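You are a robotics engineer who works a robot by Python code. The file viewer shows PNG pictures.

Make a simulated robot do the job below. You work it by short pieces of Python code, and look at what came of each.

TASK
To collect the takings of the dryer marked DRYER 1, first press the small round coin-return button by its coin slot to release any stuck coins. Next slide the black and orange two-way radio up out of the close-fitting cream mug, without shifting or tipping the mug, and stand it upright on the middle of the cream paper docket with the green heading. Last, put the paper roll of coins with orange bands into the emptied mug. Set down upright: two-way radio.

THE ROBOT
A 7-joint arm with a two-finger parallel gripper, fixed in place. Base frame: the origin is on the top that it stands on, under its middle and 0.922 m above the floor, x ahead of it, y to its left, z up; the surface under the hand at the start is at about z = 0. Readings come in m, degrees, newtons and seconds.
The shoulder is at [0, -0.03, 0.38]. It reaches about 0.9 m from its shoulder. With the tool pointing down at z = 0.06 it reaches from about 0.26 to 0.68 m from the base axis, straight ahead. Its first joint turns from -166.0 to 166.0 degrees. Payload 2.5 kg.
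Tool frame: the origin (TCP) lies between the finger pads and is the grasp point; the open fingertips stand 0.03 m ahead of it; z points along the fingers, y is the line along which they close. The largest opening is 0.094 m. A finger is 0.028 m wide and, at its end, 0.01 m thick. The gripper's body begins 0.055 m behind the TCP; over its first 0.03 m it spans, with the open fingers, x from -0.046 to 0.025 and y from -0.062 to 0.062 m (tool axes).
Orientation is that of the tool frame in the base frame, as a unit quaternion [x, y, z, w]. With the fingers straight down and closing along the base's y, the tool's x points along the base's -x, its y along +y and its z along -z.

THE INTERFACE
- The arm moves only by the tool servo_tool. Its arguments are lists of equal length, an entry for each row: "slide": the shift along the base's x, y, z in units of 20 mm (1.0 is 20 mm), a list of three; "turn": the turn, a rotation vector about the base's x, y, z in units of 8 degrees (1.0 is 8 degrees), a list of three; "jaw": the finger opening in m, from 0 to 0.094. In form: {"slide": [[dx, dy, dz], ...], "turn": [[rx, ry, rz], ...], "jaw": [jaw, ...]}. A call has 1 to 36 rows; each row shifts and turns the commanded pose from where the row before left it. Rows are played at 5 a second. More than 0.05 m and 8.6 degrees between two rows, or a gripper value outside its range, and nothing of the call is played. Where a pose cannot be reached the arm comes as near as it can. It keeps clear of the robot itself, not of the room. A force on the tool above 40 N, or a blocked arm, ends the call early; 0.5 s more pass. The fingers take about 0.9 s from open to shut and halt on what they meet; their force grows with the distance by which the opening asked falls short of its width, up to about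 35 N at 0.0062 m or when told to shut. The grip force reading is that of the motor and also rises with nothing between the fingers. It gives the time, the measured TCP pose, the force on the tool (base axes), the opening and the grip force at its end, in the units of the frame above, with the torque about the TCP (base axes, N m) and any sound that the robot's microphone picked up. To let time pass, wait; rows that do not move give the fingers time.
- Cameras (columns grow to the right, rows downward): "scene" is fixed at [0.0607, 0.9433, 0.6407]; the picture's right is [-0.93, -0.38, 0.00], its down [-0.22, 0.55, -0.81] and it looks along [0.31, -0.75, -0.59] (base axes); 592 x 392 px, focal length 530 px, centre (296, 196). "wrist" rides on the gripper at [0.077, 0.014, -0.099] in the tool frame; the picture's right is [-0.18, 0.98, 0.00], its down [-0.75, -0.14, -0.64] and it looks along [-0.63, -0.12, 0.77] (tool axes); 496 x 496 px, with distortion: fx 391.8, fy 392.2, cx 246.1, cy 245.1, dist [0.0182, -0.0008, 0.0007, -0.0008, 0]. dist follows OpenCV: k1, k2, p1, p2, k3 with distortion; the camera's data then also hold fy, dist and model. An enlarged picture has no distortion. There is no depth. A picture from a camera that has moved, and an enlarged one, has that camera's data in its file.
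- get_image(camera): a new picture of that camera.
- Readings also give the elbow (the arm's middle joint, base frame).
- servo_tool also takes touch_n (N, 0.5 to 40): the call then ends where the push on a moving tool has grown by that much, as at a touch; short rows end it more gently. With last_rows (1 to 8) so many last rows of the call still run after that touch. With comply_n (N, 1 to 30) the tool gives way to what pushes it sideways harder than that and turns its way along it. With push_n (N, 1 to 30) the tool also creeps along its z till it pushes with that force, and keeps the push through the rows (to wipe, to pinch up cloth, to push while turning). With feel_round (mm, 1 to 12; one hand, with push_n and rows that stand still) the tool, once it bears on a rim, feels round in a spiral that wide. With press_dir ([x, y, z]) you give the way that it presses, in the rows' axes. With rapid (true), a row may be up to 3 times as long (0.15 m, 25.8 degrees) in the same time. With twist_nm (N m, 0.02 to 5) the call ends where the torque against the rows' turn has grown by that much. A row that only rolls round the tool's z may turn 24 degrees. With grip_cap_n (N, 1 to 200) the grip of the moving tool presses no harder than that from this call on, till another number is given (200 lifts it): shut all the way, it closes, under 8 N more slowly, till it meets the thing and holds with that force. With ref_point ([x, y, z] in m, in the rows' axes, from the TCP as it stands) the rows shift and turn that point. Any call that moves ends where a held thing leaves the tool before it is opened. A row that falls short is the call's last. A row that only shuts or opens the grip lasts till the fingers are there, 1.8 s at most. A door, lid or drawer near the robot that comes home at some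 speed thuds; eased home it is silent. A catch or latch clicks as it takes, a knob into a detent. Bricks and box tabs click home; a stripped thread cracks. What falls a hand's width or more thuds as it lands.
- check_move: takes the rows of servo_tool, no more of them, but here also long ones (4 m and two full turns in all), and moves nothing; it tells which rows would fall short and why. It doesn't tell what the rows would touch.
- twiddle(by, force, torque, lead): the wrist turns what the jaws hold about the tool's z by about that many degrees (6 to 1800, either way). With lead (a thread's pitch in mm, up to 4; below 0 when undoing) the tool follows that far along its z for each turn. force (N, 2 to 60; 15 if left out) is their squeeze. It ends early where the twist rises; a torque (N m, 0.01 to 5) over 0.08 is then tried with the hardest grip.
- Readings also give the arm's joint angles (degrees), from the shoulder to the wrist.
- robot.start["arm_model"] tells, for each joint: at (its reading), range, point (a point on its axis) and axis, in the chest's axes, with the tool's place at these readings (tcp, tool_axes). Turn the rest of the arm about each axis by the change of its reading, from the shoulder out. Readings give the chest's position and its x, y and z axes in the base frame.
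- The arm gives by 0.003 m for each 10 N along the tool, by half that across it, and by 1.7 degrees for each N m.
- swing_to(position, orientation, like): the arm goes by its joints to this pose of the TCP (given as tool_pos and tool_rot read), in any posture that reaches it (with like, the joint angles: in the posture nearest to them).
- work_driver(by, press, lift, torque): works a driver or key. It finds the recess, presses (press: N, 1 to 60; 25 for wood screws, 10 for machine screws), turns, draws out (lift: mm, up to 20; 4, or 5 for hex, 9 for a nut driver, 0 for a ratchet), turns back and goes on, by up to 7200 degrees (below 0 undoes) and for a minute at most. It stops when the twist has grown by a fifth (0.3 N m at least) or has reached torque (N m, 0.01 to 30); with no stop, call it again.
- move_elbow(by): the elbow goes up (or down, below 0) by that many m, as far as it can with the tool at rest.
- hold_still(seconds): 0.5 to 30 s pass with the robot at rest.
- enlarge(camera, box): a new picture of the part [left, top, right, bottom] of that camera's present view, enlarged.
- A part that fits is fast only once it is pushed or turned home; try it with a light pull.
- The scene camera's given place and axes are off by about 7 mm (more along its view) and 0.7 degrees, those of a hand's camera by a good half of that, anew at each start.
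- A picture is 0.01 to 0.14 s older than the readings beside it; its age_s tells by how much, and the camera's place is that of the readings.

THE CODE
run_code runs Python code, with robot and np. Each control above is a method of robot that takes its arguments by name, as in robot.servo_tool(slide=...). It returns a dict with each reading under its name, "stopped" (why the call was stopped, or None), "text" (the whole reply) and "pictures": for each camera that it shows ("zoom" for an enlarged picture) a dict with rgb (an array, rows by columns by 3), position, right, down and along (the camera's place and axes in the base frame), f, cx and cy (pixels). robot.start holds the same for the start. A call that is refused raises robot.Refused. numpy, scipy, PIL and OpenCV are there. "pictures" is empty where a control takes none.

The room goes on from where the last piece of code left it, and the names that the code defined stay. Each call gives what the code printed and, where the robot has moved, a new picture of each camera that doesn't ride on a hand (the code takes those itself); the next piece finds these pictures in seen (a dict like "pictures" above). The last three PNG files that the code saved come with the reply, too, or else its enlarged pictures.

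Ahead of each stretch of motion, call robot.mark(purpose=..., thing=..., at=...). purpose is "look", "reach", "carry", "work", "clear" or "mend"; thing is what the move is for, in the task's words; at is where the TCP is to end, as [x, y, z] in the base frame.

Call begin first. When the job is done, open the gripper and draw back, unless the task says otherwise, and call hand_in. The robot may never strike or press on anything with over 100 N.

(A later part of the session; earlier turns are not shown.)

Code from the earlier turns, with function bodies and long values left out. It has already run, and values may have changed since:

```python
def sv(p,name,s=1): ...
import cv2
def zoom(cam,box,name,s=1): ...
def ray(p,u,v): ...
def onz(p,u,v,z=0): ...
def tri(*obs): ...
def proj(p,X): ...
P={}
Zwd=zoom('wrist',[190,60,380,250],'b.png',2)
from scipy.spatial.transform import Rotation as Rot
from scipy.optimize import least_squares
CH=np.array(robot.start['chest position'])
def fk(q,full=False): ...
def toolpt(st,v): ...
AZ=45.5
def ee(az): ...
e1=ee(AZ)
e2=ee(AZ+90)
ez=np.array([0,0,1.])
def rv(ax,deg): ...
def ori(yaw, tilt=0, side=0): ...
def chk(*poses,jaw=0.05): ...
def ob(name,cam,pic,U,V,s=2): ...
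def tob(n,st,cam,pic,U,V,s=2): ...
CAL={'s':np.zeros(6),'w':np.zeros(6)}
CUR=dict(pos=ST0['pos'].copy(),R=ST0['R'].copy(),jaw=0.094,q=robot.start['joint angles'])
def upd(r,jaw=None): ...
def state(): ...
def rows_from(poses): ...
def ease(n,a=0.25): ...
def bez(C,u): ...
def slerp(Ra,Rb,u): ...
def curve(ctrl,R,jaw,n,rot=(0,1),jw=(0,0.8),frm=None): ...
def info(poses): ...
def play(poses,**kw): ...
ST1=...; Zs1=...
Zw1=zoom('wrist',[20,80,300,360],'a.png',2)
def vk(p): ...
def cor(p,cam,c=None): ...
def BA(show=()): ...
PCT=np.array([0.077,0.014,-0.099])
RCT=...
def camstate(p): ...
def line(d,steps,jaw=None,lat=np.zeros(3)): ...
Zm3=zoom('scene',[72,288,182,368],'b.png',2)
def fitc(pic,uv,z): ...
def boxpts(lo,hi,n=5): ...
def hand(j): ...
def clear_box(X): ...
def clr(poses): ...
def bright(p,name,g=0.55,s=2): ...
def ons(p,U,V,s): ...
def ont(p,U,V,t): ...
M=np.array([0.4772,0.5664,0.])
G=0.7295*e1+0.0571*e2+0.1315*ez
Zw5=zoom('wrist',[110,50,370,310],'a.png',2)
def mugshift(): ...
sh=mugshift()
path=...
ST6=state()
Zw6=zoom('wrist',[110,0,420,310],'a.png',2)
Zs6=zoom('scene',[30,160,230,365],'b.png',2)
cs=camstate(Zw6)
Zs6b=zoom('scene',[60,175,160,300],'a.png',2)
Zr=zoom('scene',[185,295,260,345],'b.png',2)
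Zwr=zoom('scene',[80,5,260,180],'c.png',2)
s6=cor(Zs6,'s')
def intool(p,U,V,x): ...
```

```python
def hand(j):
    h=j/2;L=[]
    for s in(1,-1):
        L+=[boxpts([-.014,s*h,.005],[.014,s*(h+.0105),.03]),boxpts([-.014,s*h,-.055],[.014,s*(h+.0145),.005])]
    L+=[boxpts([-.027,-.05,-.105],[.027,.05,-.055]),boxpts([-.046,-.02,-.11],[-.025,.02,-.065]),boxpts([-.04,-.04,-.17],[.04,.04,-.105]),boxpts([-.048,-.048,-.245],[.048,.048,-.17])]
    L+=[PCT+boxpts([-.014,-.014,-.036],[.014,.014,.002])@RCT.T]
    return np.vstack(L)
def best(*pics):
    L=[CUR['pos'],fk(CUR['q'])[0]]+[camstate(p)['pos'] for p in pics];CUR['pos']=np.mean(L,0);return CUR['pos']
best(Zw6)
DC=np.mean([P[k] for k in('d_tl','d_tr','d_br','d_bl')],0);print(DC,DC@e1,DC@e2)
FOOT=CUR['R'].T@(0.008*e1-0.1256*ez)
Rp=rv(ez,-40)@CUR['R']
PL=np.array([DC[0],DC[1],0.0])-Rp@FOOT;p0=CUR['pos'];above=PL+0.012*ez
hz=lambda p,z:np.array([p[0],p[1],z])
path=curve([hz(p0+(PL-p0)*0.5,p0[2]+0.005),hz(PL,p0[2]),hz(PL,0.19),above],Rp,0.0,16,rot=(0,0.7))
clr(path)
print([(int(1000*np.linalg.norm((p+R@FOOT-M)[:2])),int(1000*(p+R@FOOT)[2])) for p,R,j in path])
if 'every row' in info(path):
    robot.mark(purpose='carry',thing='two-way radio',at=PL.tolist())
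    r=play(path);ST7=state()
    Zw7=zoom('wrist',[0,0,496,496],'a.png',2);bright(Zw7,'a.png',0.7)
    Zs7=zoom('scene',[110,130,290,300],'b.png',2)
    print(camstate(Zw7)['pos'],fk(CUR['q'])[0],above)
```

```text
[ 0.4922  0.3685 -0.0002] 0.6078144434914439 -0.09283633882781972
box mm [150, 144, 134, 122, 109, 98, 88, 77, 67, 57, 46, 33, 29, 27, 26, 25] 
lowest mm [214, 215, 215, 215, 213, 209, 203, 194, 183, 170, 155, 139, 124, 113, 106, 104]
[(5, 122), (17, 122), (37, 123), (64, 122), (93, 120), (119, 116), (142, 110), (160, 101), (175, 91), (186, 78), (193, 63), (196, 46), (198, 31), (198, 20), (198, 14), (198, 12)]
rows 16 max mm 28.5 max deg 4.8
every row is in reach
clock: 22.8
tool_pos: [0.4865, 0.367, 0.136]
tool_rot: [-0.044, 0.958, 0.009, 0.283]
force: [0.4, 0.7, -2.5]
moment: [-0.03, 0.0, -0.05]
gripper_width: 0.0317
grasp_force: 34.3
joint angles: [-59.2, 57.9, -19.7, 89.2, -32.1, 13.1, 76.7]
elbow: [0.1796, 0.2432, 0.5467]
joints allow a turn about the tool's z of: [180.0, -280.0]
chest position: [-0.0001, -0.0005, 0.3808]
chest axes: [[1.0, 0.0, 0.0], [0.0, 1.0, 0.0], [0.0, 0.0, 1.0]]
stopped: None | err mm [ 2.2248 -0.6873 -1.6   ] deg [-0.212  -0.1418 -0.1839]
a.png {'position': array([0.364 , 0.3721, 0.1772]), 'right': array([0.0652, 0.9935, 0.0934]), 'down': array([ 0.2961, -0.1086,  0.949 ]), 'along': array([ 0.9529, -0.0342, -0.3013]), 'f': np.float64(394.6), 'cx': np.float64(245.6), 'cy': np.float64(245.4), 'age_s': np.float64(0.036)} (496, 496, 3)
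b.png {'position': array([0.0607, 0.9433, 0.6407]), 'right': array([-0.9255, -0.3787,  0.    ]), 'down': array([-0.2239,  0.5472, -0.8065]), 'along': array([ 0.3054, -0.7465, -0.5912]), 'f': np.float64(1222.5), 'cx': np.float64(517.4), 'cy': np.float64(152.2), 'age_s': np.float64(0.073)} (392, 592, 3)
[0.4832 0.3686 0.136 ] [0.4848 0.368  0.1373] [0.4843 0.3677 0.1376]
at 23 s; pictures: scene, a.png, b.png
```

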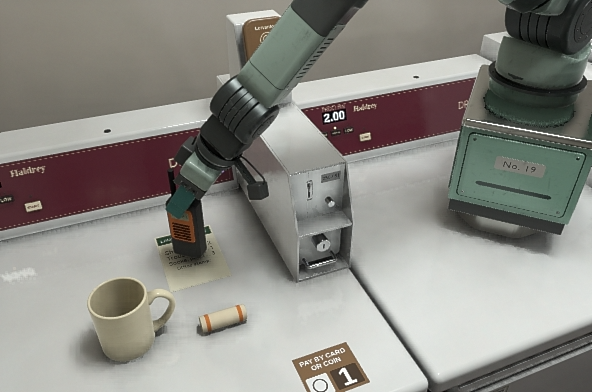

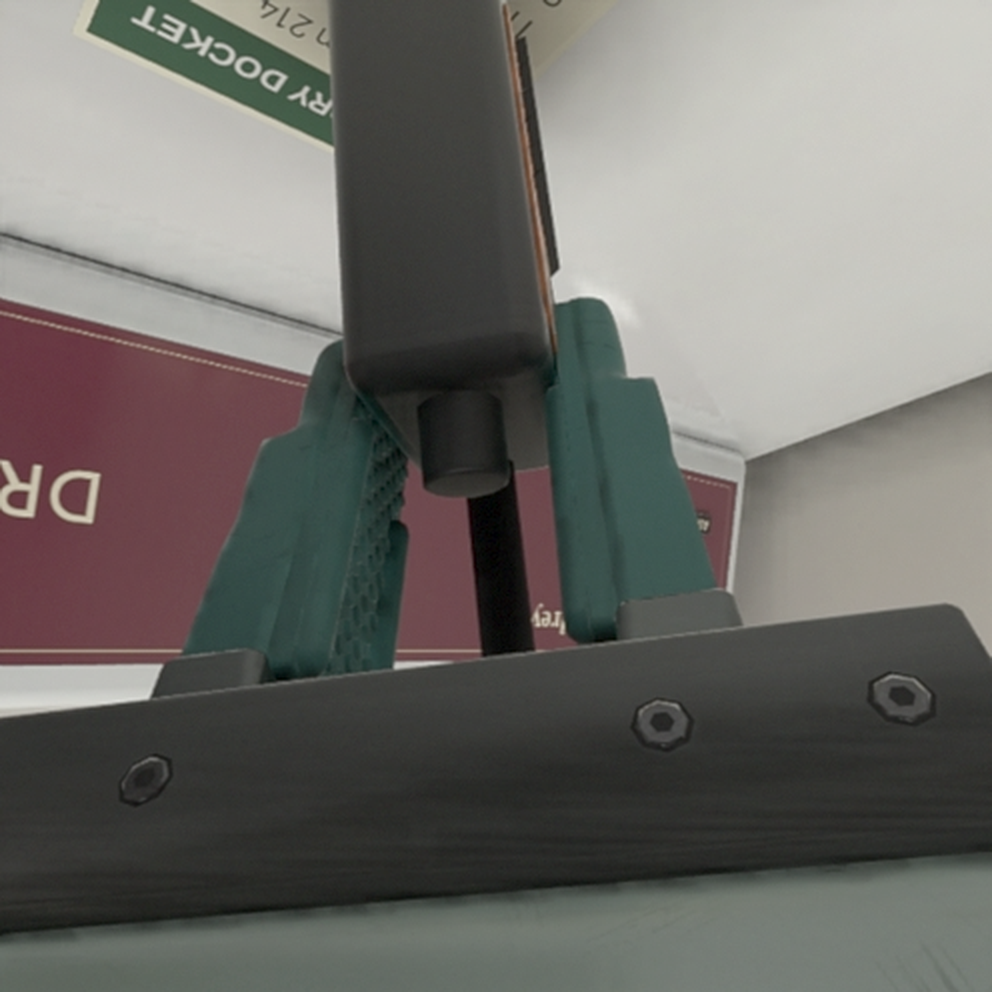

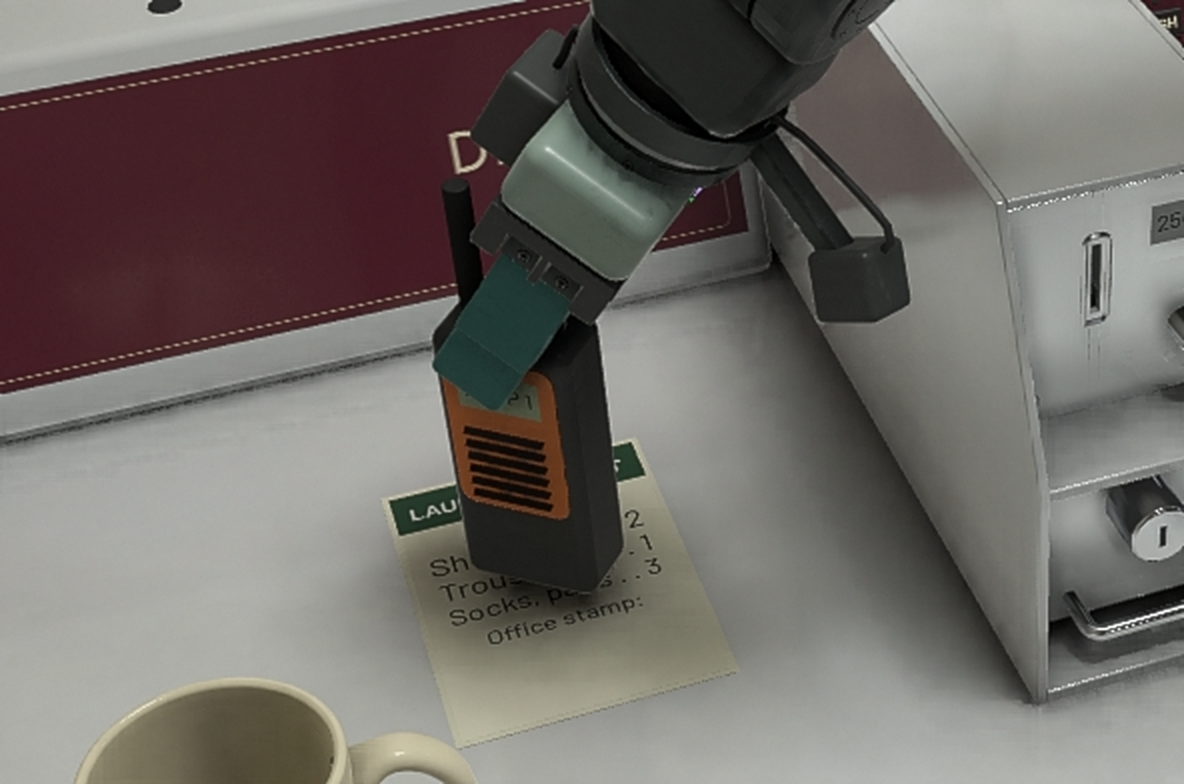

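```python
s7=cor(Zs7,'s');a,b=onz(s7,470/2,564/2,0.013),onz(s7,622/2,549/2,0.013);print('foot centre - docket centre',((a+b)/2-DC)*1000)
best(Zw7)
robot.mark(purpose='carry',thing='two-way radio',at=PL.tolist())
r=play(line(-ez,[.003,.003,.002]+[.001]*10),touch_n=3.5);ST8=state()
Zs8=zoom('scene',[130,160,260,300],'b.png',2)
Zw8=zoom('wrist',[0,0,496,496],'a.png',1)
print(best(Zw8))
```

```text
foot centre - docket centre [ 0.8759  1.0478 13.2462]
clock: 25.0
tool_pos: [0.4858, 0.3684, 0.1257]
tool_rot: [-0.044, 0.958, 0.009, 0.283]
force: [0.9, -1.0, 0.2]
moment: [0.01, 0.02, 0.0]
gripper_width: 0.0317
grasp_force: 35.0
joint angles: [-59.4, 59.3, -20.0, 88.6, -31.9, 12.4, 77.1]
elbow: [0.1798, 0.2516, 0.538]
joints allow a turn about the tool's z of: [180.0, -280.0]
chest position: [-0.0001, -0.0005, 0.3808]
chest axes: [[1.0, 0.0, 0.0], [0.0, 1.0, 0.0], [0.0, 0.0, 1.0]]
stopped in row 8: the force on the tool changed by as much as was asked; the commanded pose now lies on the row's line, as far along as the tool got
stopped: stopped in row 8: the force on the tool changed by as much as was asked; the commanded pose now lies on the row's line, as far along as the tool got | err mm [0.9734 0.5328 7.2672] deg [0. 0. 0.]
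b.png {'position': array([0.0607, 0.9433, 0.6407]), 'right': array([-0.9255, -0.3787,  0.    ]), 'down': array([-0.2239,  0.5472, -0.8065]), 'along': array([ 0.3054, -0.7465, -0.5912]), 'f': np.float64(1484.5), 'cx': np.float64(578.8), 'cy': np.float64(100.8), 'age_s': np.float64(0.118)} (392, 592, 3)
a.png {'position': array([0.3646, 0.3734, 0.1688]), 'right': array([0.0659, 0.9932, 0.0956]), 'down': array([ 0.2959, -0.1109,  0.9487]), 'along': array([ 0.953 , -0.0342, -0.3012]), 'f': np.float64(394.6), 'cx': np.float64(245.6), 'cy': np.float64(245.4), 'age_s': np.float64(0.048)} (496, 496, 3)
[0.4848 0.3691 0.1268]
at 25 s; pictures: scene, b.png, a.png
```

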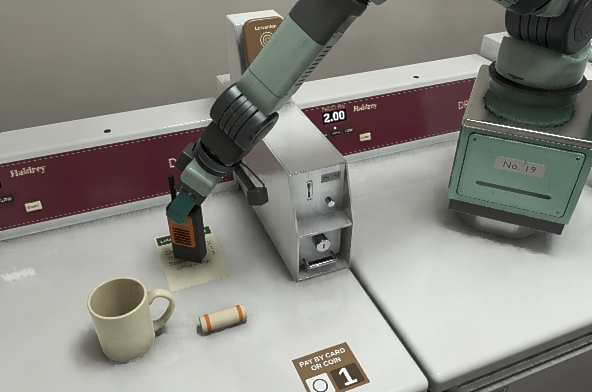

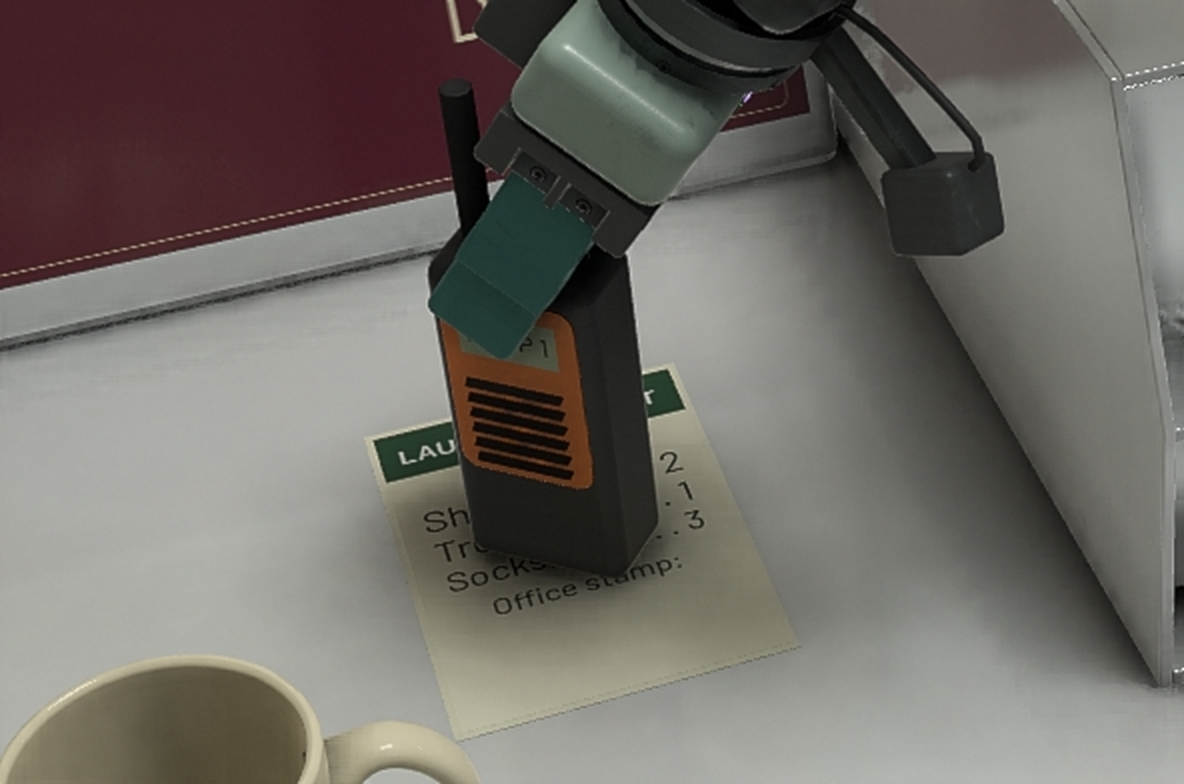

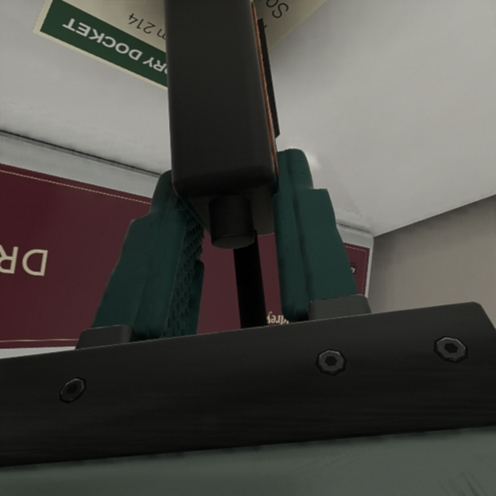

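```python
zr=cor(Zr,'s')
def sil(pic,uvs,c,d):
    out=[]
    for u,v in uvs:
        o,r=ray(pic,u/2,v/2);n=np.cross(r,d);n/=np.linalg.norm(n);out.append(abs((o-c)@n))
    return np.array(out)
def along(pic,uv,c,d):
    o,r=ray(pic,uv[0]/2,uv[1]/2);x=np.linalg.lstsq(np.array([d,-r]).T,o-c,rcond=None)[0];return x[0]
S_r=[(294,316),(357,299),(790,170),(850,153),(360,575),(422,555),(860,422),(919,403)]
S_w=[(710,89),(731,105),(876,219),(894,234),(641,192),(662,206),(806,313),(826,327)]
zw=cor(Zwd,'w')
f=lambda x:np.r_[sil(zr,S_r,0.599*e1+x[0]*e2+x[2]*ez,ee(x[1]))-x[2],sil(zw,S_w,0.599*e1+x[0]*e2+x[2]*ez,ee(x[1]))-x[2]]*1000
s=least_squares(f,[0.077,45,0.012],x_scale=[.001,1,.001]);print(s.x,s.fun)
RC=0.599*e1+s.x[0]*e2+s.x[2]*ez;RD=ee(s.x[1]);RR=s.x[2]
print([along(zr,uv,RC,RD) for uv in((219,340),(288,597),(914,135),(982,384))],[along(zw,uv,RC,RD) for uv in((680,68),(611,168),(920,256),(851,345))])
p,R,J=fk([-45.0,61.6,17.3,55.3,-31.9,34.3,25.6],True);c=cor(Zwr,'s');print('J6',proj(c,J[5])*2,'mm/px',(J[5]-c['position'])@c['along']/c['f']/2*1000)
ax=np.cross(J[5]-J[4],R[:,2]);ax/=np.linalg.norm(ax);print([proj(c,J[5]+k*ax)*2 for k in(-.045,-.04,.04,.045)])
from scipy.optimize import minimize
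SH=CH+np.array([0,-0.03,0])
def fing(h):
    L=[]
    for sg in(1,-1):
        for x in(-.014,.014):
            for z in np.linspace(.005,.03,14): L.append([x,sg*(h+.0103),z])
            for z in np.linspace(-.05,.005,56): L.append([x,sg*(h+.014),z])
        for x in np.linspace(-.014,.014,15): L+=[[x,sg*(h+.0103),.03],[x,sg*(h+.014),.005]]
    return np.array(L)
def rollpts(c,d,L=.07,r=.012):
    u=np.cross(d,[0.3,1,0.2]);u/=np.linalg.norm(u);v=np.cross(d,u)
    return np.array([c+d*a+r*(u*np.cos(t)+v*np.sin(t)) for a in np.linspace(-L/2,L/2,3) for t in np.linspace(0,6.283,36)])
def wall(X):
    r=np.linalg.norm(X[:,:2]-M[:2],axis=1);dz=np.maximum(0,X[:,2]-0.094)
    return np.where(dz>0,np.hypot(r-0.0375,dz)-0.002,0.0355-r)
def graspof(th,off):
    R=ori(AZ,th);corner=RC+RD*off;corner[2]=0.002
    g=corner-R@np.array([.014,0,.03]);return g,R,R.T@(RC-g),R.T@RD
for th,off,flip in((32,-.03,1),(36,-.03,1),(40,-.03,1),(40,-.026,1),(45,-.03,1),(0,.019,0)):
    g,R,ct,dt=graspof(th,off);RP=rollpts(ct,dt);F=fing(RR+.001)
    for cl in(.001,.002,.003):
        bst=None
        for ph in (np.arange(20,40,1.) if flip else np.arange(45,70,1.)):
            Rm=ori(51,ph)@rv(ez,180*flip);A=np.vstack([F,RP])@Rm.T
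            for ds in np.arange(-.04,.02,.001):
                for z in np.arange(.08,.125,.001):
                    p=M+ee(51)*ds+z*ez
                    low=A[len(F):,2].min()+z
                    if bst and low>=bst[0]: break
                    if np.linalg.norm(p-0.205*Rm[:,2]-SH)>0.688: continue
                    if wall(A+p).min()>=cl: bst=(low,ph,ds,z);break
        print(th,off,flip,cl,np.array(bst))
```

```text
[ 0.0771 45.0206  0.0125] [-0.0064 -0.1412  0.048  -0.0071  0.2929  0.1878  0.1932  0.0939  0.0127
  0.0612 -0.1698 -0.3397  0.2683  0.0058  0.0539 -0.09  ]
[np.float64(0.03486711951095927), np.float64(0.034503609362496225), np.float64(-0.035192228922664576), np.float64(-0.03528331216480552)] [np.float64(-0.03579151957979341), np.float64(-0.03569155872011896), np.float64(0.037714884633553575), np.float64(0.037760775390159616)]
J6 [607.2385 241.2435] mm/px 0.24419056371162087
[array([503.6162, 153.1107]), array([514.805 , 162.6271]), array([705.1977, 324.5597]), array([717.8559, 335.3257])]
32 -0.03 1 0.001 [ 0.0084 25.     -0.001   0.085 ]
32 -0.03 1 0.002 [ 0.0144 25.     -0.002   0.091 ]
32 -0.03 1 0.003 [ 0.0232 27.     -0.004   0.1   ]
36 -0.03 1 0.001 [ 0.0062 25.     -0.001   0.085 ]
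36 -0.03 1 0.002 [ 0.0122 25.     -0.002   0.091 ]
36 -0.03 1 0.003 [ 0.0183 24.     -0.003   0.097 ]
40 -0.03 1 0.001 [ 0.0042 25.     -0.001   0.085 ]
40 -0.03 1 0.002 [ 0.0102 25.     -0.002   0.091 ]
40 -0.03 1 0.003 [ 0.0162 24.     -0.003   0.097 ]
40 -0.026 1 0.001 [ 0.0078 25.     -0.001   0.085 ]
40 -0.026 1 0.002 [ 0.0138 24.     -0.002   0.091 ]
40 -0.026 1 0.003 [ 0.0198 24.     -0.003   0.097 ]
45 -0.03 1 0.001 [ 0.0022 25.     -0.001   0.085 ]
45 -0.03 1 0.002 [ 0.0081 24.     -0.002   0.091 ]
45 -0.03 1 0.003 [ 0.0141 23.     -0.003   0.097 ]
0 0.019 0 0.001 [ 0.0282 62.     -0.005   0.103 ]
0 0.019 0 0.002 [ 0.0301 65.     -0.005   0.105 ]
0 0.019 0 0.003 [ 0.0313 61.     -0.006   0.106 ]
at 25 s; pictures: none, as the robot has not moved
```

```python
RC=0.599*e1+0.0771*e2+0.0125*ez
Rr=ori(45.0,40);corner=RC+RD*(-0.029);corner[2]=0.002;GR=corner-Rr@np.array([.014,0,.03]);print(GR)
prer=GR+0.036*ez+0.003*e1
p0,Ra=CUR['pos'].copy(),CUR['R'].copy()
op=[(p0,Ra,j) for j in(0.036,0.048,0.05)]
up=0.09*(-Ra[:,2]*0.6+0.45*ez)
path=curve([p0+up,hz(prer+0.035*e1-0.03*e2,0.25),hz(prer+0.02*e1+0.012*e2,0.16),prer],Rr,0.042,18,rot=(0.12,0.75),jw=(0.4,0.9),frm=(p0,Ra,0.05))
clr(path+[(GR,Rr,0.04)])
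RF=p0+Ra@FOOT;u=ee(5.3);v=ee(95.3)
def clear_radio(X):
    Y=X-RF;a,b,z=Y@u,Y@v,X[:,2]
    d1=np.sqrt(np.maximum(0,abs(a)-.027)**2+np.maximum(0,abs(b)-.016)**2+np.maximum(0,z-.115)**2)
    d2=np.hypot(np.maximum(0,np.hypot(a-.015,b)-.005),np.maximum(0,z-.169));d3=np.hypot(np.maximum(0,np.hypot(a+.013,b)-.007),np.maximum(0,z-.127))
    return np.minimum(d1,np.minimum(d2,d3)).min()
print('radio mm',[int(1000*clear_radio(p+hand(j)@R.T)) for p,R,j in path])
info(op+path+[(GR,Rr,0.04)]);
```

```text
[0.3383 0.4547 0.034 ]
box mm [26, 26, 29, 34, 36, 41, 47, 52, 56, 59, 50, 38, 32, 28, 20, 14, 9, 8, 0] 
lowest mm [96, 104, 117, 133, 149, 161, 168, 169, 166, 158, 145, 128, 107, 84, 64, 49, 40, 37, 1]
radio mm [8, 8, 6, 12, 17, 28, 44, 62, 73, 81, 88, 96, 103, 106, 107, 106, 104, 104]
rows 22 max mm 36.1 max deg 4.7
every row is in reach
at 25 s; pictures: scene
```

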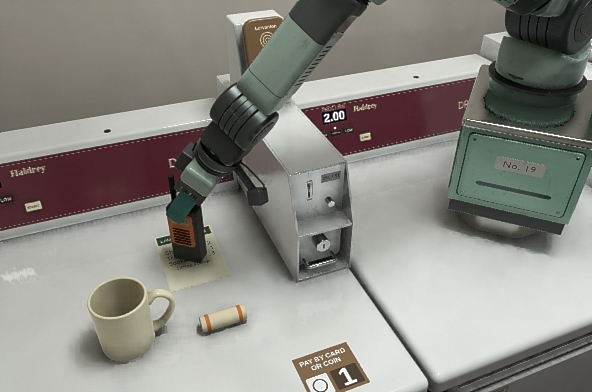

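```python
def cyl(r,z0,z1,n=8): return np.array([[r*np.cos(t),r*np.sin(t),z] for z in np.linspace(z0,z1,n) for t in np.linspace(0,6.283,40)])
rng=np.random.default_rng(0);sp=rng.normal(size=(900,3));sp/=np.linalg.norm(sp,axis=1)[:,None]
def parts(j):
    h=j/2
    return dict(fing=np.vstack([boxpts([-.014,s*h,.005],[.014,s*(h+.0105),.03]) for s in(1,-1)]+[boxpts([-.014,s*h,-.055],[.014,s*(h+.0145),.005]) for s in(1,-1)]),
      body=boxpts([-.027,-.05,-.108],[.027,.05,-.055],9),aux=boxpts([-.046,-.02,-.11],[-.025,.02,-.065]),ring=cyl(.038,-.142,-.112),j7=cyl(.041,-.18,-.142),
      j6=sp*0.052+[0,0,-.205],cam=PCT+boxpts([-.014,-.014,-.036],[.014,.014,.002])@RCT.T)
def hand(j): return np.vstack(list(parts(j).values()))
def overlay(pic,cam,X,name,g=0.7):
    a=cv2.resize((255*(np.asarray(pic['rgb'])/255.)**g).astype(np.uint8),None,fx=2,fy=2,interpolation=cv2.INTER_CUBIC);c=cor(pic,cam)
    for x in X:
        u=proj(c,x)*2
        if np.abs(u).max()<3000: cv2.circle(a,(int(u[0]),int(u[1])),1,(255,255,0),-1)
    sv(dict(rgb=a),name)
overlay(Zwr,'s',np.array([0.4711,0.5594,0.2476])+hand(0.032)@ST6['R'].T,'a.png')
overlay(Zs1,'s',ST1['pos']+hand(0.0)@ST1['R'].T,'b.png')
for th in(32,35,37,40):
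    for ps in(0,2,4):
        R=ori(45,th,ps);c=RC+RD*(-0.029)+rv(RD,-ps)@(-0.0105*ez);g=c-R@np.array([.014,0,.03])
        print(th,ps,{k:int(1000*clear_box(g+v@R.T)) for k,v in parts(0.036).items()},round((g+hand(0.036)@R.T)[:,2].min()*1000,1))
```

```text
32 0 {'fing': 64, 'body': 25, 'aux': 74, 'ring': 24, 'j7': 21, 'j6': 22, 'cam': 31} 2.0
32 2 {'fing': 64, 'body': 25, 'aux': 76, 'ring': 28, 'j7': 25, 'j6': 28, 'cam': 34} 1.0
32 4 {'fing': 65, 'body': 25, 'aux': 78, 'ring': 31, 'j7': 29, 'j6': 34, 'cam': 36} 0.0
35 0 {'fing': 61, 'body': 19, 'aux': 68, 'ring': 19, 'j7': 16, 'j6': 20, 'cam': 32} 2.0
35 2 {'fing': 61, 'body': 19, 'aux': 70, 'ring': 22, 'j7': 20, 'j6': 26, 'cam': 34} 1.0
35 4 {'fing': 61, 'body': 19, 'aux': 72, 'ring': 26, 'j7': 25, 'j6': 32, 'cam': 36} 0.0
37 0 {'fing': 58, 'body': 16, 'aux': 63, 'ring': 15, 'j7': 13, 'j6': 18, 'cam': 32} 2.0
37 2 {'fing': 58, 'body': 16, 'aux': 65, 'ring': 19, 'j7': 17, 'j6': 24, 'cam': 34} 1.0
37 4 {'fing': 59, 'body': 16, 'aux': 67, 'ring': 22, 'j7': 22, 'j6': 30, 'cam': 36} 0.0
40 0 {'fing': 55, 'body': 10, 'aux': 56, 'ring': 11, 'j7': 10, 'j6': 16, 'cam': 32} 2.0
40 2 {'fing': 55, 'body': 10, 'aux': 59, 'ring': 14, 'j7': 14, 'j6': 21, 'cam': 33} 1.0
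40 4 {'fing': 55, 'body': 10, 'aux': 61, 'ring': 18, 'j7': 19, 'j6': 27, 'cam': 35} 0.0
at 25 s; pictures: a.png, b.png
```

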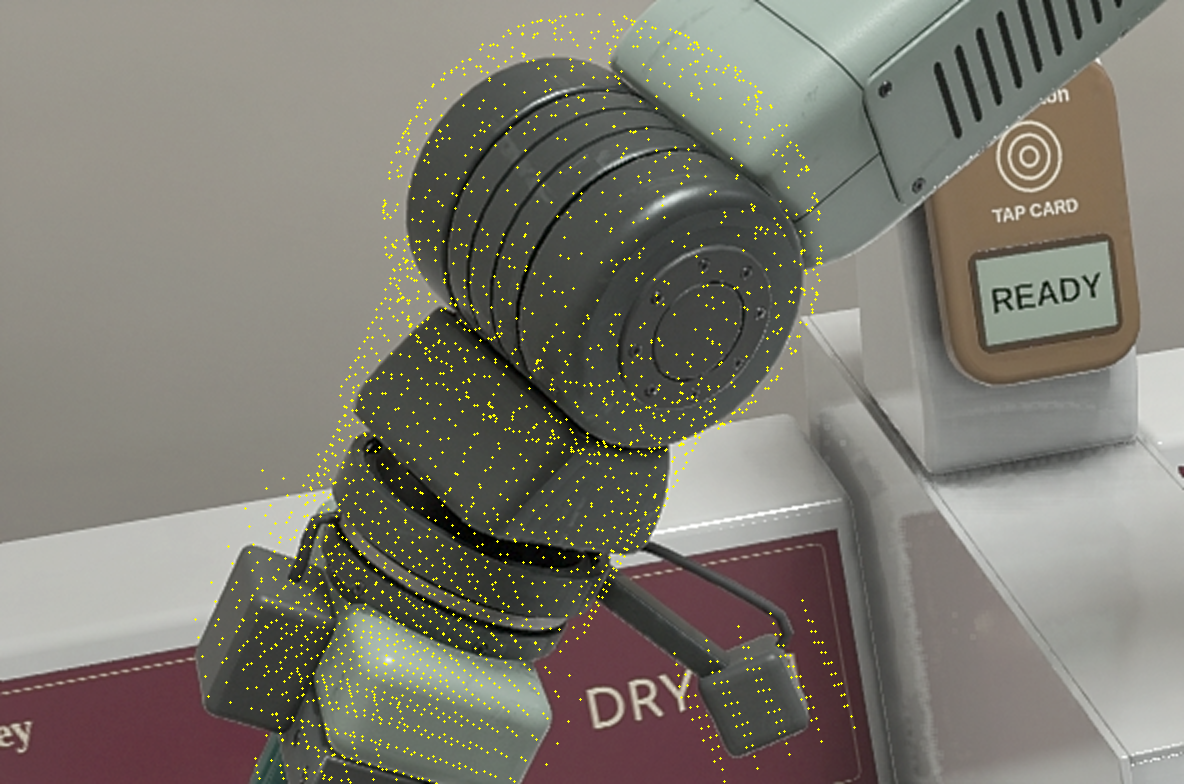

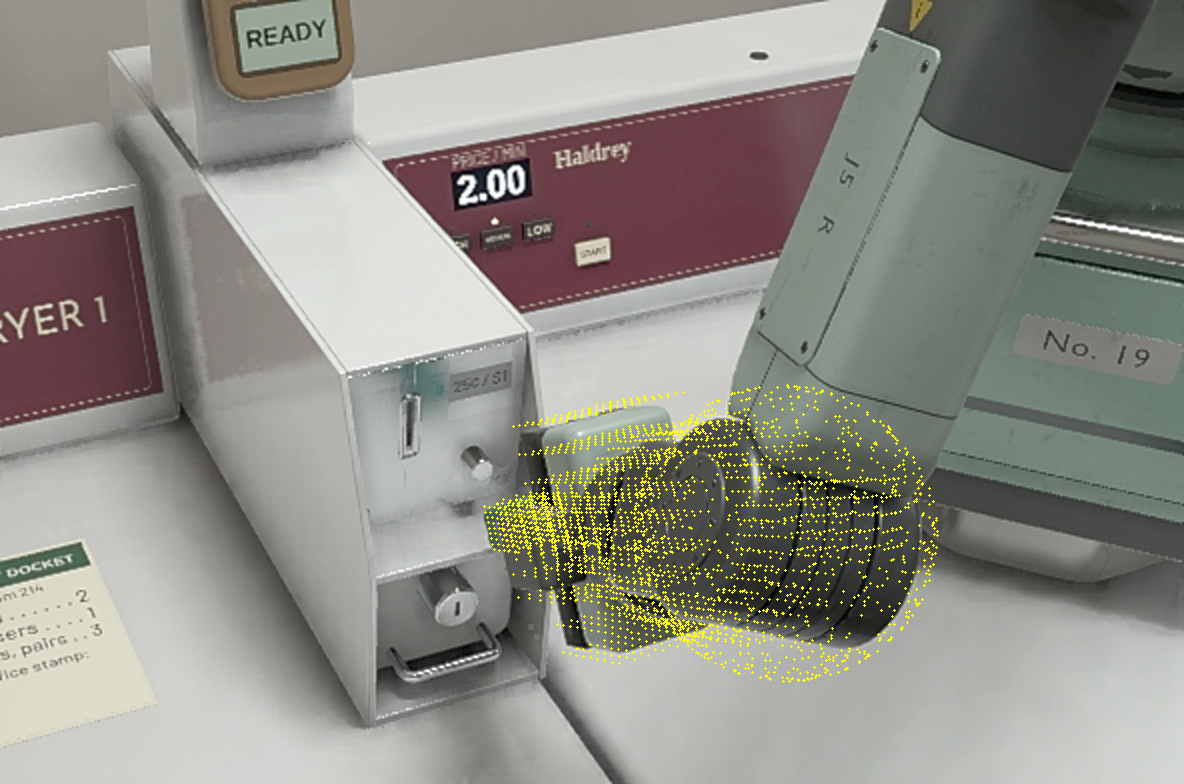

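```python
Rr=ori(45.0,38);GR=corner-Rr@np.array([.014,0,.03]);print(GR)
prer=GR+0.036*ez+0.004*e1+0.003*e2
path=curve([p0+up,hz(prer+0.035*e1-0.02*e2,0.25),hz(prer+0.025*e1+0.015*e2,0.16),prer],Rr,0.042,20,rot=(0.12,0.75),jw=(0.4,0.9),frm=(p0,Ra,0.05))
clr(path+[(GR,Rr,0.04)])
print('radio mm',[int(1000*clear_radio(p+hand(j)@R.T)) for p,R,j in path])
def ik(p,R,q0):
    q0=np.array(q0,float)
    def f(q):
        a,B=fk(q);return np.r_[(a-p)*1000,np.degrees(Rot.from_matrix(B@R.T).as_rotvec())*3,(q-q0)*0.02]
    return least_squares(f,q0).x
q=CUR['q']
for i,(p,R,j) in enumerate(path):
    q=ik(p,R,q)
    if i%3==1: print(i,np.round(q))
if 'every row' in info(op+path):
    robot.mark(purpose='clear',thing='two-way radio',at=p0.tolist())
    r=play(op);CUR['pos'],CUR['R']=p0,Ra
    robot.mark(purpose='reach',thing='paper roll of coins',at=prer.tolist())
    r=play(path);ST9=state()
    Zw9=zoom('wrist',[0,0,496,496],'a.png',2)
    Zs9=zoom('scene',[70,110,400,370],'b.png',2)
    print(camstate(Zw9)['pos'],fk(CUR['q'])[0],prer)
```

```text
[0.3391 0.4555 0.0343]
box mm [26, 26, 28, 34, 35, 40, 46, 53, 59, 63, 66, 64, 57, 47, 41, 34, 28, 22, 19, 18, 12] 
lowest mm [95, 102, 113, 126, 141, 154, 164, 169, 169, 166, 159, 148, 133, 115, 95, 75, 59, 47, 40, 38, 1]
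radio mm [8, 8, 6, 11, 15, 22, 35, 52, 69, 77, 85, 93, 100, 107, 109, 111, 110, 107, 105, 105]
1 [-60.  58. -20.  89. -32.  13.  77.]
4 [-62.  52. -20.  93. -33.  14.  76.]
7 [-66.  48. -19.  98. -37.   9.  71.]
10 [-71.  49. -21. 100. -41.   1.  69.]
13 [-77.  55. -27. 102. -40. -13.  65.]
16 [-82.  64. -32. 101. -32. -20.  64.]
19 [-83.  67. -33. 101. -29. -22.  63.]
rows 23 max mm 21.2 max deg 4.3
every row is in reach
clock: 26.7
tool_pos: [0.4858, 0.3681, 0.1255]
tool_rot: [-0.045, 0.958, 0.011, 0.282]
force: [0.4, -0.2, 0.2]
mean force: [-0.05, -0.09, -0.02]
moment: [-0.01, -0.01, 0.01]
gripper_width: 0.0507
grasp_force: 0.0
joint angles: [-59.4, 59.4, -20.1, 88.7, -31.9, 12.3, 77.1]
elbow: [0.1798, 0.2516, 0.538]
joints allow a turn about the tool's z of: [180.0, -280.0]
chest position: [-0.0001, -0.0005, 0.3808]
chest axes: [[1.0, 0.0, 0.0], [0.0, 1.0, 0.0], [0.0, 0.0, 1.0]]
stopped: None | err mm [ 0.9973 -1.0304 -1.261 ] deg [0.1821 0.1189 0.1757]
clock: 31.0
tool_pos: [0.3403, 0.4594, 0.0691]
tool_rot: [-0.363, 0.873, 0.125, 0.302]
force: [0.3, 0.4, -0.4]
moment: [0.0, 0.02, 0.0]
gripper_width: 0.0414
grasp_force: 0.1
joint angles: [-82.9, 67.4, -33.4, 101.5, -28.8, -22.7, 63.4]
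elbow: [0.0636, 0.3118, 0.4909]
joints allow a turn about the tool's z of: [280.0, -200.0]
chest position: [-0.0001, -0.0005, 0.3808]
chest axes: [[1.0, 0.0, 0.0], [0.0, 1.0, 0.0], [0.0, 0.0, 1.0]]
stopped: None | err mm [ 0.541  -1.0601 -1.1596] deg [ 0.059  -0.1399  0.1361]
a.png {'position': array([0.2417, 0.3825, 0.1002]), 'right': array([-0.5932,  0.7971,  0.1133]), 'down': array([0.2386, 0.0395, 0.9703]), 'along': array([ 0.7689,  0.6026, -0.2136]), 'f': np.float64(394.6), 'cx': np.float64(245.6), 'cy': np.float64(245.4), 'age_s': np.float64(0.031)} (496, 496, 3)
b.png {'position': array([0.0607, 0.9433, 0.6407]), 'right': array([-0.9255, -0.3787,  0.    ]), 'down': array([-0.2239,  0.5472, -0.8065]), 'along': array([ 0.3054, -0.7465, -0.5912]), 'f': np.float64(799.3), 'cx': np.float64(388.0), 'cy': np.float64(129.7), 'age_s': np.float64(0.068)} (392, 592, 3)
[0.3376 0.4587 0.07  ] [0.3404 0.459  0.0699] [0.3398 0.4605 0.0703]
at 31 s; pictures: scene, a.png, b.png
```

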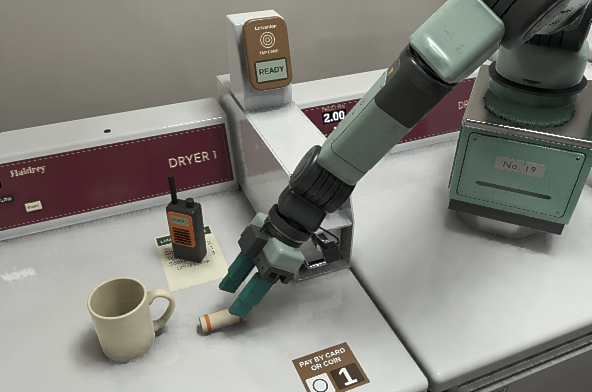

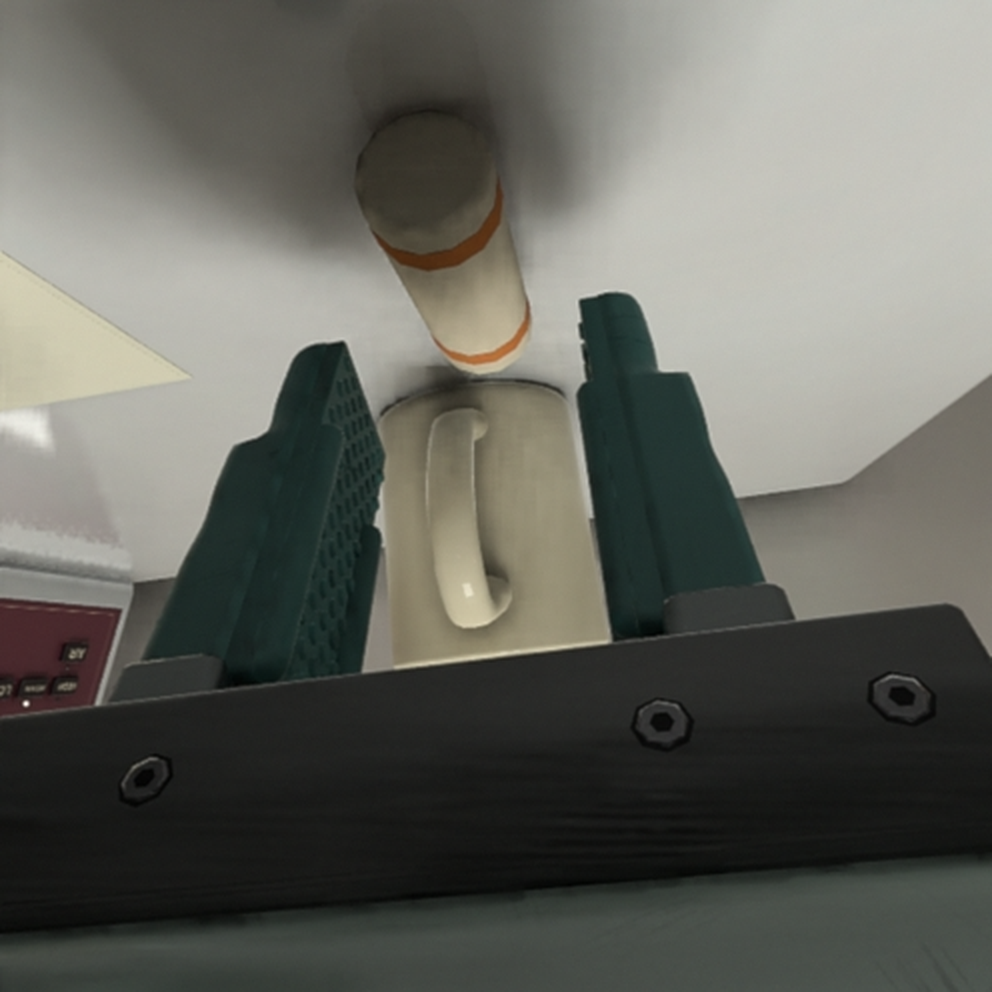

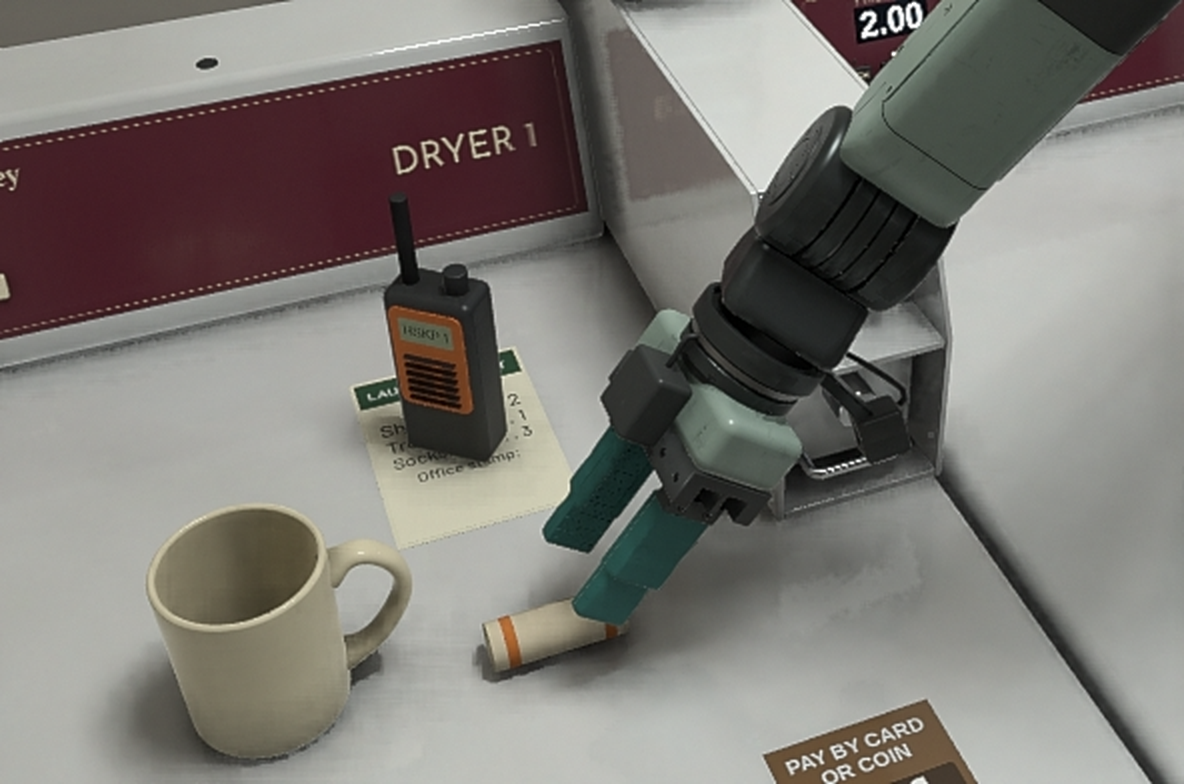

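```python
Zw9b=zoom('wrist',[150,40,330,220],'a.png',2)
Zs9b=zoom('scene',[185,265,275,345],'b.png',2)
Zm9=zoom('scene',[80,268,160,328],'c.png',2)
cs=camstate(Zw9);h=0.0414/2
FP=np.array([[x,s*h,.03] for x in(.0138,-.0138) for s in(1,-1)])
overlay(Zw9b,'w',np.vstack([rollpts(RC,RD,.07,.0125),cs['pos']+FP@cs['R'].T]),'a.png')
best(Zw9);print(CUR['pos'])
overlay(Zs9b,'s',np.vstack([rollpts(RC,RD,.07,.0125),CUR['pos']+parts(0.0414)['fing']@CUR['R'].T]),'b.png')
overlay(Zm9,'s',np.vstack([M+cyl(.0355,.094,.094,1),M+cyl(.0396,.094,.094,1)]),'c.png',1)
print(proj(cor(Zw9,'w'),P['d_bl'])*2)
```

```text
a.png {'position': array([0.2417, 0.3825, 0.1002]), 'right': array([-0.5932,  0.7971,  0.1133]), 'down': array([0.2386, 0.0395, 0.9703]), 'along': array([ 0.7689,  0.6026, -0.2136]), 'f': np.float64(1081.0), 'cx': np.float64(264.5), 'cy': np.float64(564.1), 'age_s': np.float64(0.031)} (496, 496, 3)
b.png {'position': array([0.0607, 0.9433, 0.6407]), 'right': array([-0.9255, -0.3787,  0.    ]), 'down': array([-0.2239,  0.5472, -0.8065]), 'along': array([ 0.3054, -0.7465, -0.5912]), 'f': np.float64(2597.8), 'cx': np.float64(619.4), 'cy': np.float64(-338.1), 'age_s': np.float64(0.068)} (392, 592, 3)
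c.png {'position': array([0.0607, 0.9433, 0.6407]), 'right': array([-0.9255, -0.3787,  0.    ]), 'down': array([-0.2239,  0.5472, -0.8065]), 'along': array([ 0.3054, -0.7465, -0.5912]), 'f': np.float64(3463.7), 'cx': np.float64(1445.9), 'cy': np.float64(-470.4), 'age_s': np.float64(0.068)} (392, 592, 3)
[0.3394 0.459  0.0696]
[190.3005 377.9062]
at 31 s; pictures: a.png, b.png, c.png
```

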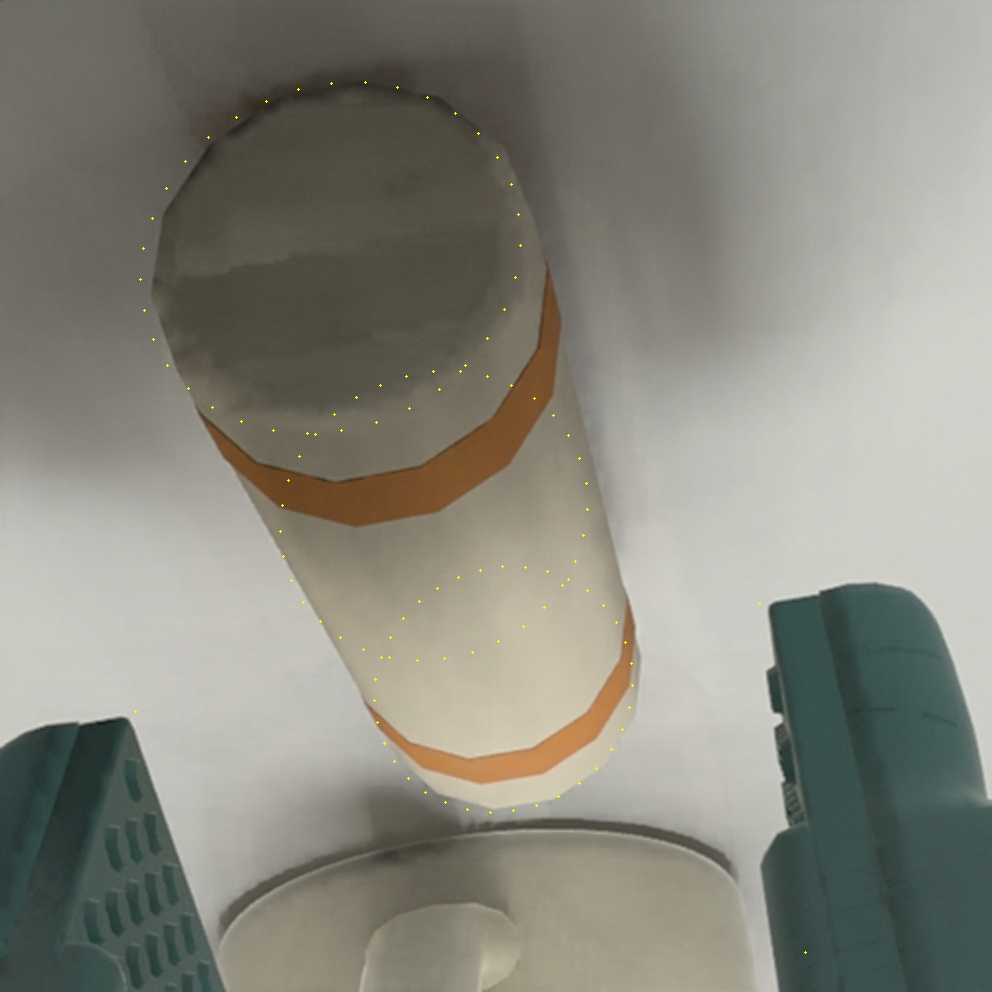

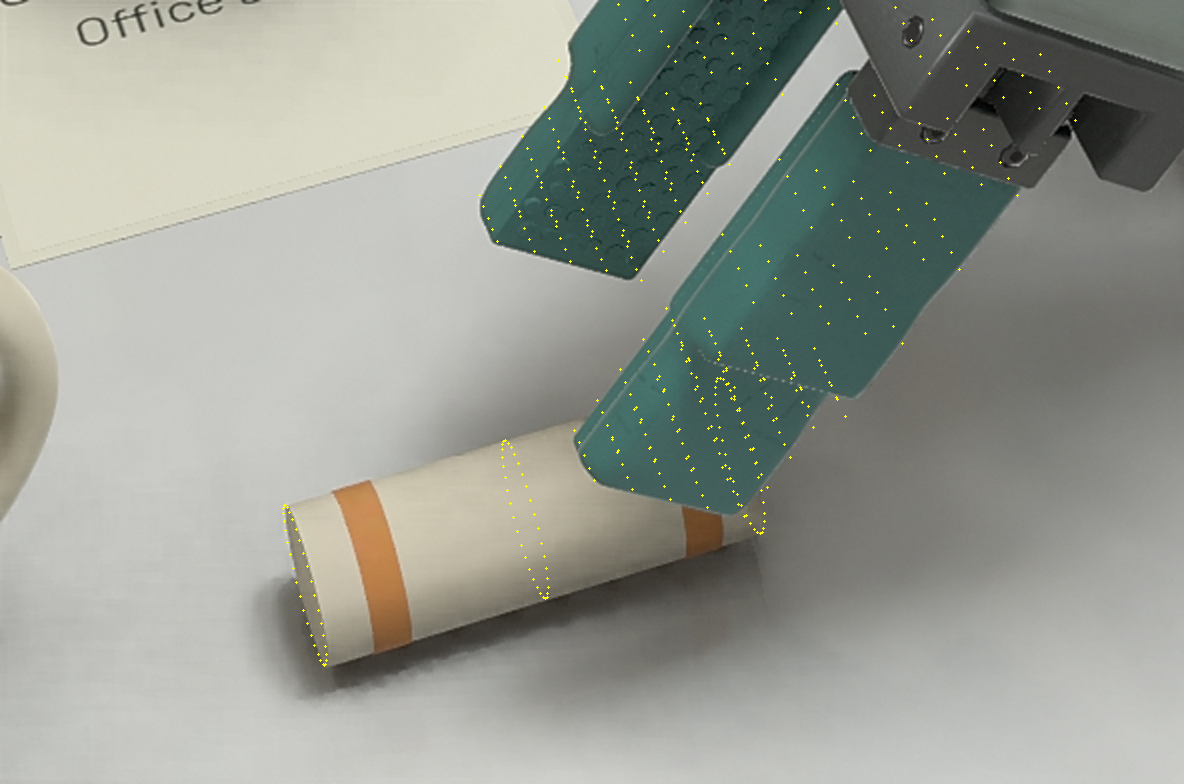

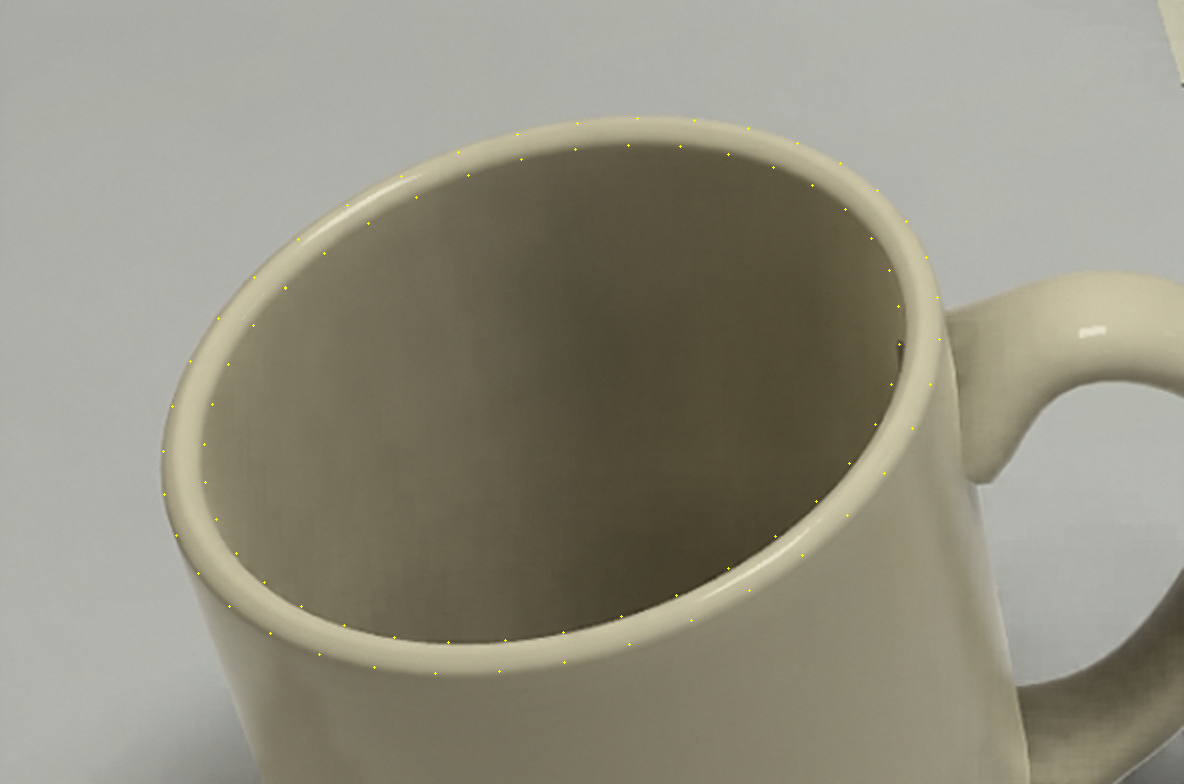

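```python
CUR['pos']=CUR['pos']+0.0004*e1+0.0003*e2
path=curve([hz(GR,0.055),GR],Rr,0.035,9,jw=(0.3,1))
if 'every row' in info(path):
    robot.mark(purpose='reach',thing='paper roll of coins',at=GR.tolist())
    r=play(path,touch_n=5)
    if r['stopped'] is None:
        r=play([(CUR['pos'],CUR['R'],j) for j in(0.030,0.025,0.02,0.0)])
    ST10=state()
    Zw10=zoom('wrist',[150,90,330,270],'a.png',2)
    Zs10=zoom('scene',[185,265,275,345],'b.png',2)
    print(best(Zw10),GR)
```

```text
rows 9 max mm 5.8 max deg 0.0
every row is in reach
clock: 33.4
tool_pos: [0.3398, 0.4562, 0.0329]
tool_rot: [-0.362, 0.874, 0.125, 0.298]
force: [0.0, 0.1, -0.9]
moment: [-0.01, -0.01, -0.01]
gripper_width: 0.0354
grasp_force: 0.0
joint angles: [-83.4, 73.0, -34.2, 99.2, -27.0, -25.2, 65.0]
elbow: [0.0617, 0.3231, 0.4585]
joints allow a turn about the tool's z of: [280.0, -170.0]
chest position: [-0.0001, -0.0005, 0.3808]
chest axes: [[1.0, 0.0, 0.0], [0.0, 1.0, 0.0], [0.0, 0.0, 1.0]]
stopped: None | err mm [ 0.7049  0.6956 -1.3596] deg [-0.0867  0.3093  0.0517]
clock: 34.5
tool_pos: [0.3398, 0.4563, 0.0328]
tool_rot: [-0.362, 0.874, 0.126, 0.298]
force: [0.4, -0.3, 0.4]
mean force: [0.16, 0.02, -0.02]
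moment: [-0.01, 0.01, 0.0]
gripper_width: 0.0245
grasp_force: 34.0
joint angles: [-83.4, 73.0, -34.2, 99.2, -27.0, -25.1, 65.0]
elbow: [0.0617, 0.3231, 0.4585]
joints allow a turn about the tool's z of: [280.0, -170.0]
chest position: [-0.0001, -0.0005, 0.3808]
chest axes: [[1.0, 0.0, 0.0], [0.0, 1.0, 0.0], [0.0, 0.0, 1.0]]
stopped: None | err mm [ 0.   0.1 -0.1] deg [0.1002 0.0415 0.0342]
a.png {'position': array([0.2426, 0.3802, 0.0645]), 'right': array([-0.5934,  0.7964,  0.1168]), 'down': array([0.2461, 0.0413, 0.9683]), 'along': array([ 0.7664,  0.6034, -0.2204]), 'f': np.float64(1081.0), 'cx': np.float64(264.5), 'cy': np.float64(426.9), 'age_s': np.float64(0.039)} (496, 496, 3)
b.png {'position': array([0.0607, 0.9433, 0.6407]), 'right': array([-0.9255, -0.3787,  0.    ]), 'down': array([-0.2239,  0.5472, -0.8065]), 'along': array([ 0.3054, -0.7465, -0.5912]), 'f': np.float64(2597.8), 'cx': np.float64(619.4), 'cy': np.float64(-338.1), 'age_s': np.float64(0.109)} (392, 592, 3)
[0.3392 0.4561 0.0333] [0.3391 0.4555 0.0343]
at 35 s; pictures: scene, a.png, b.png
```

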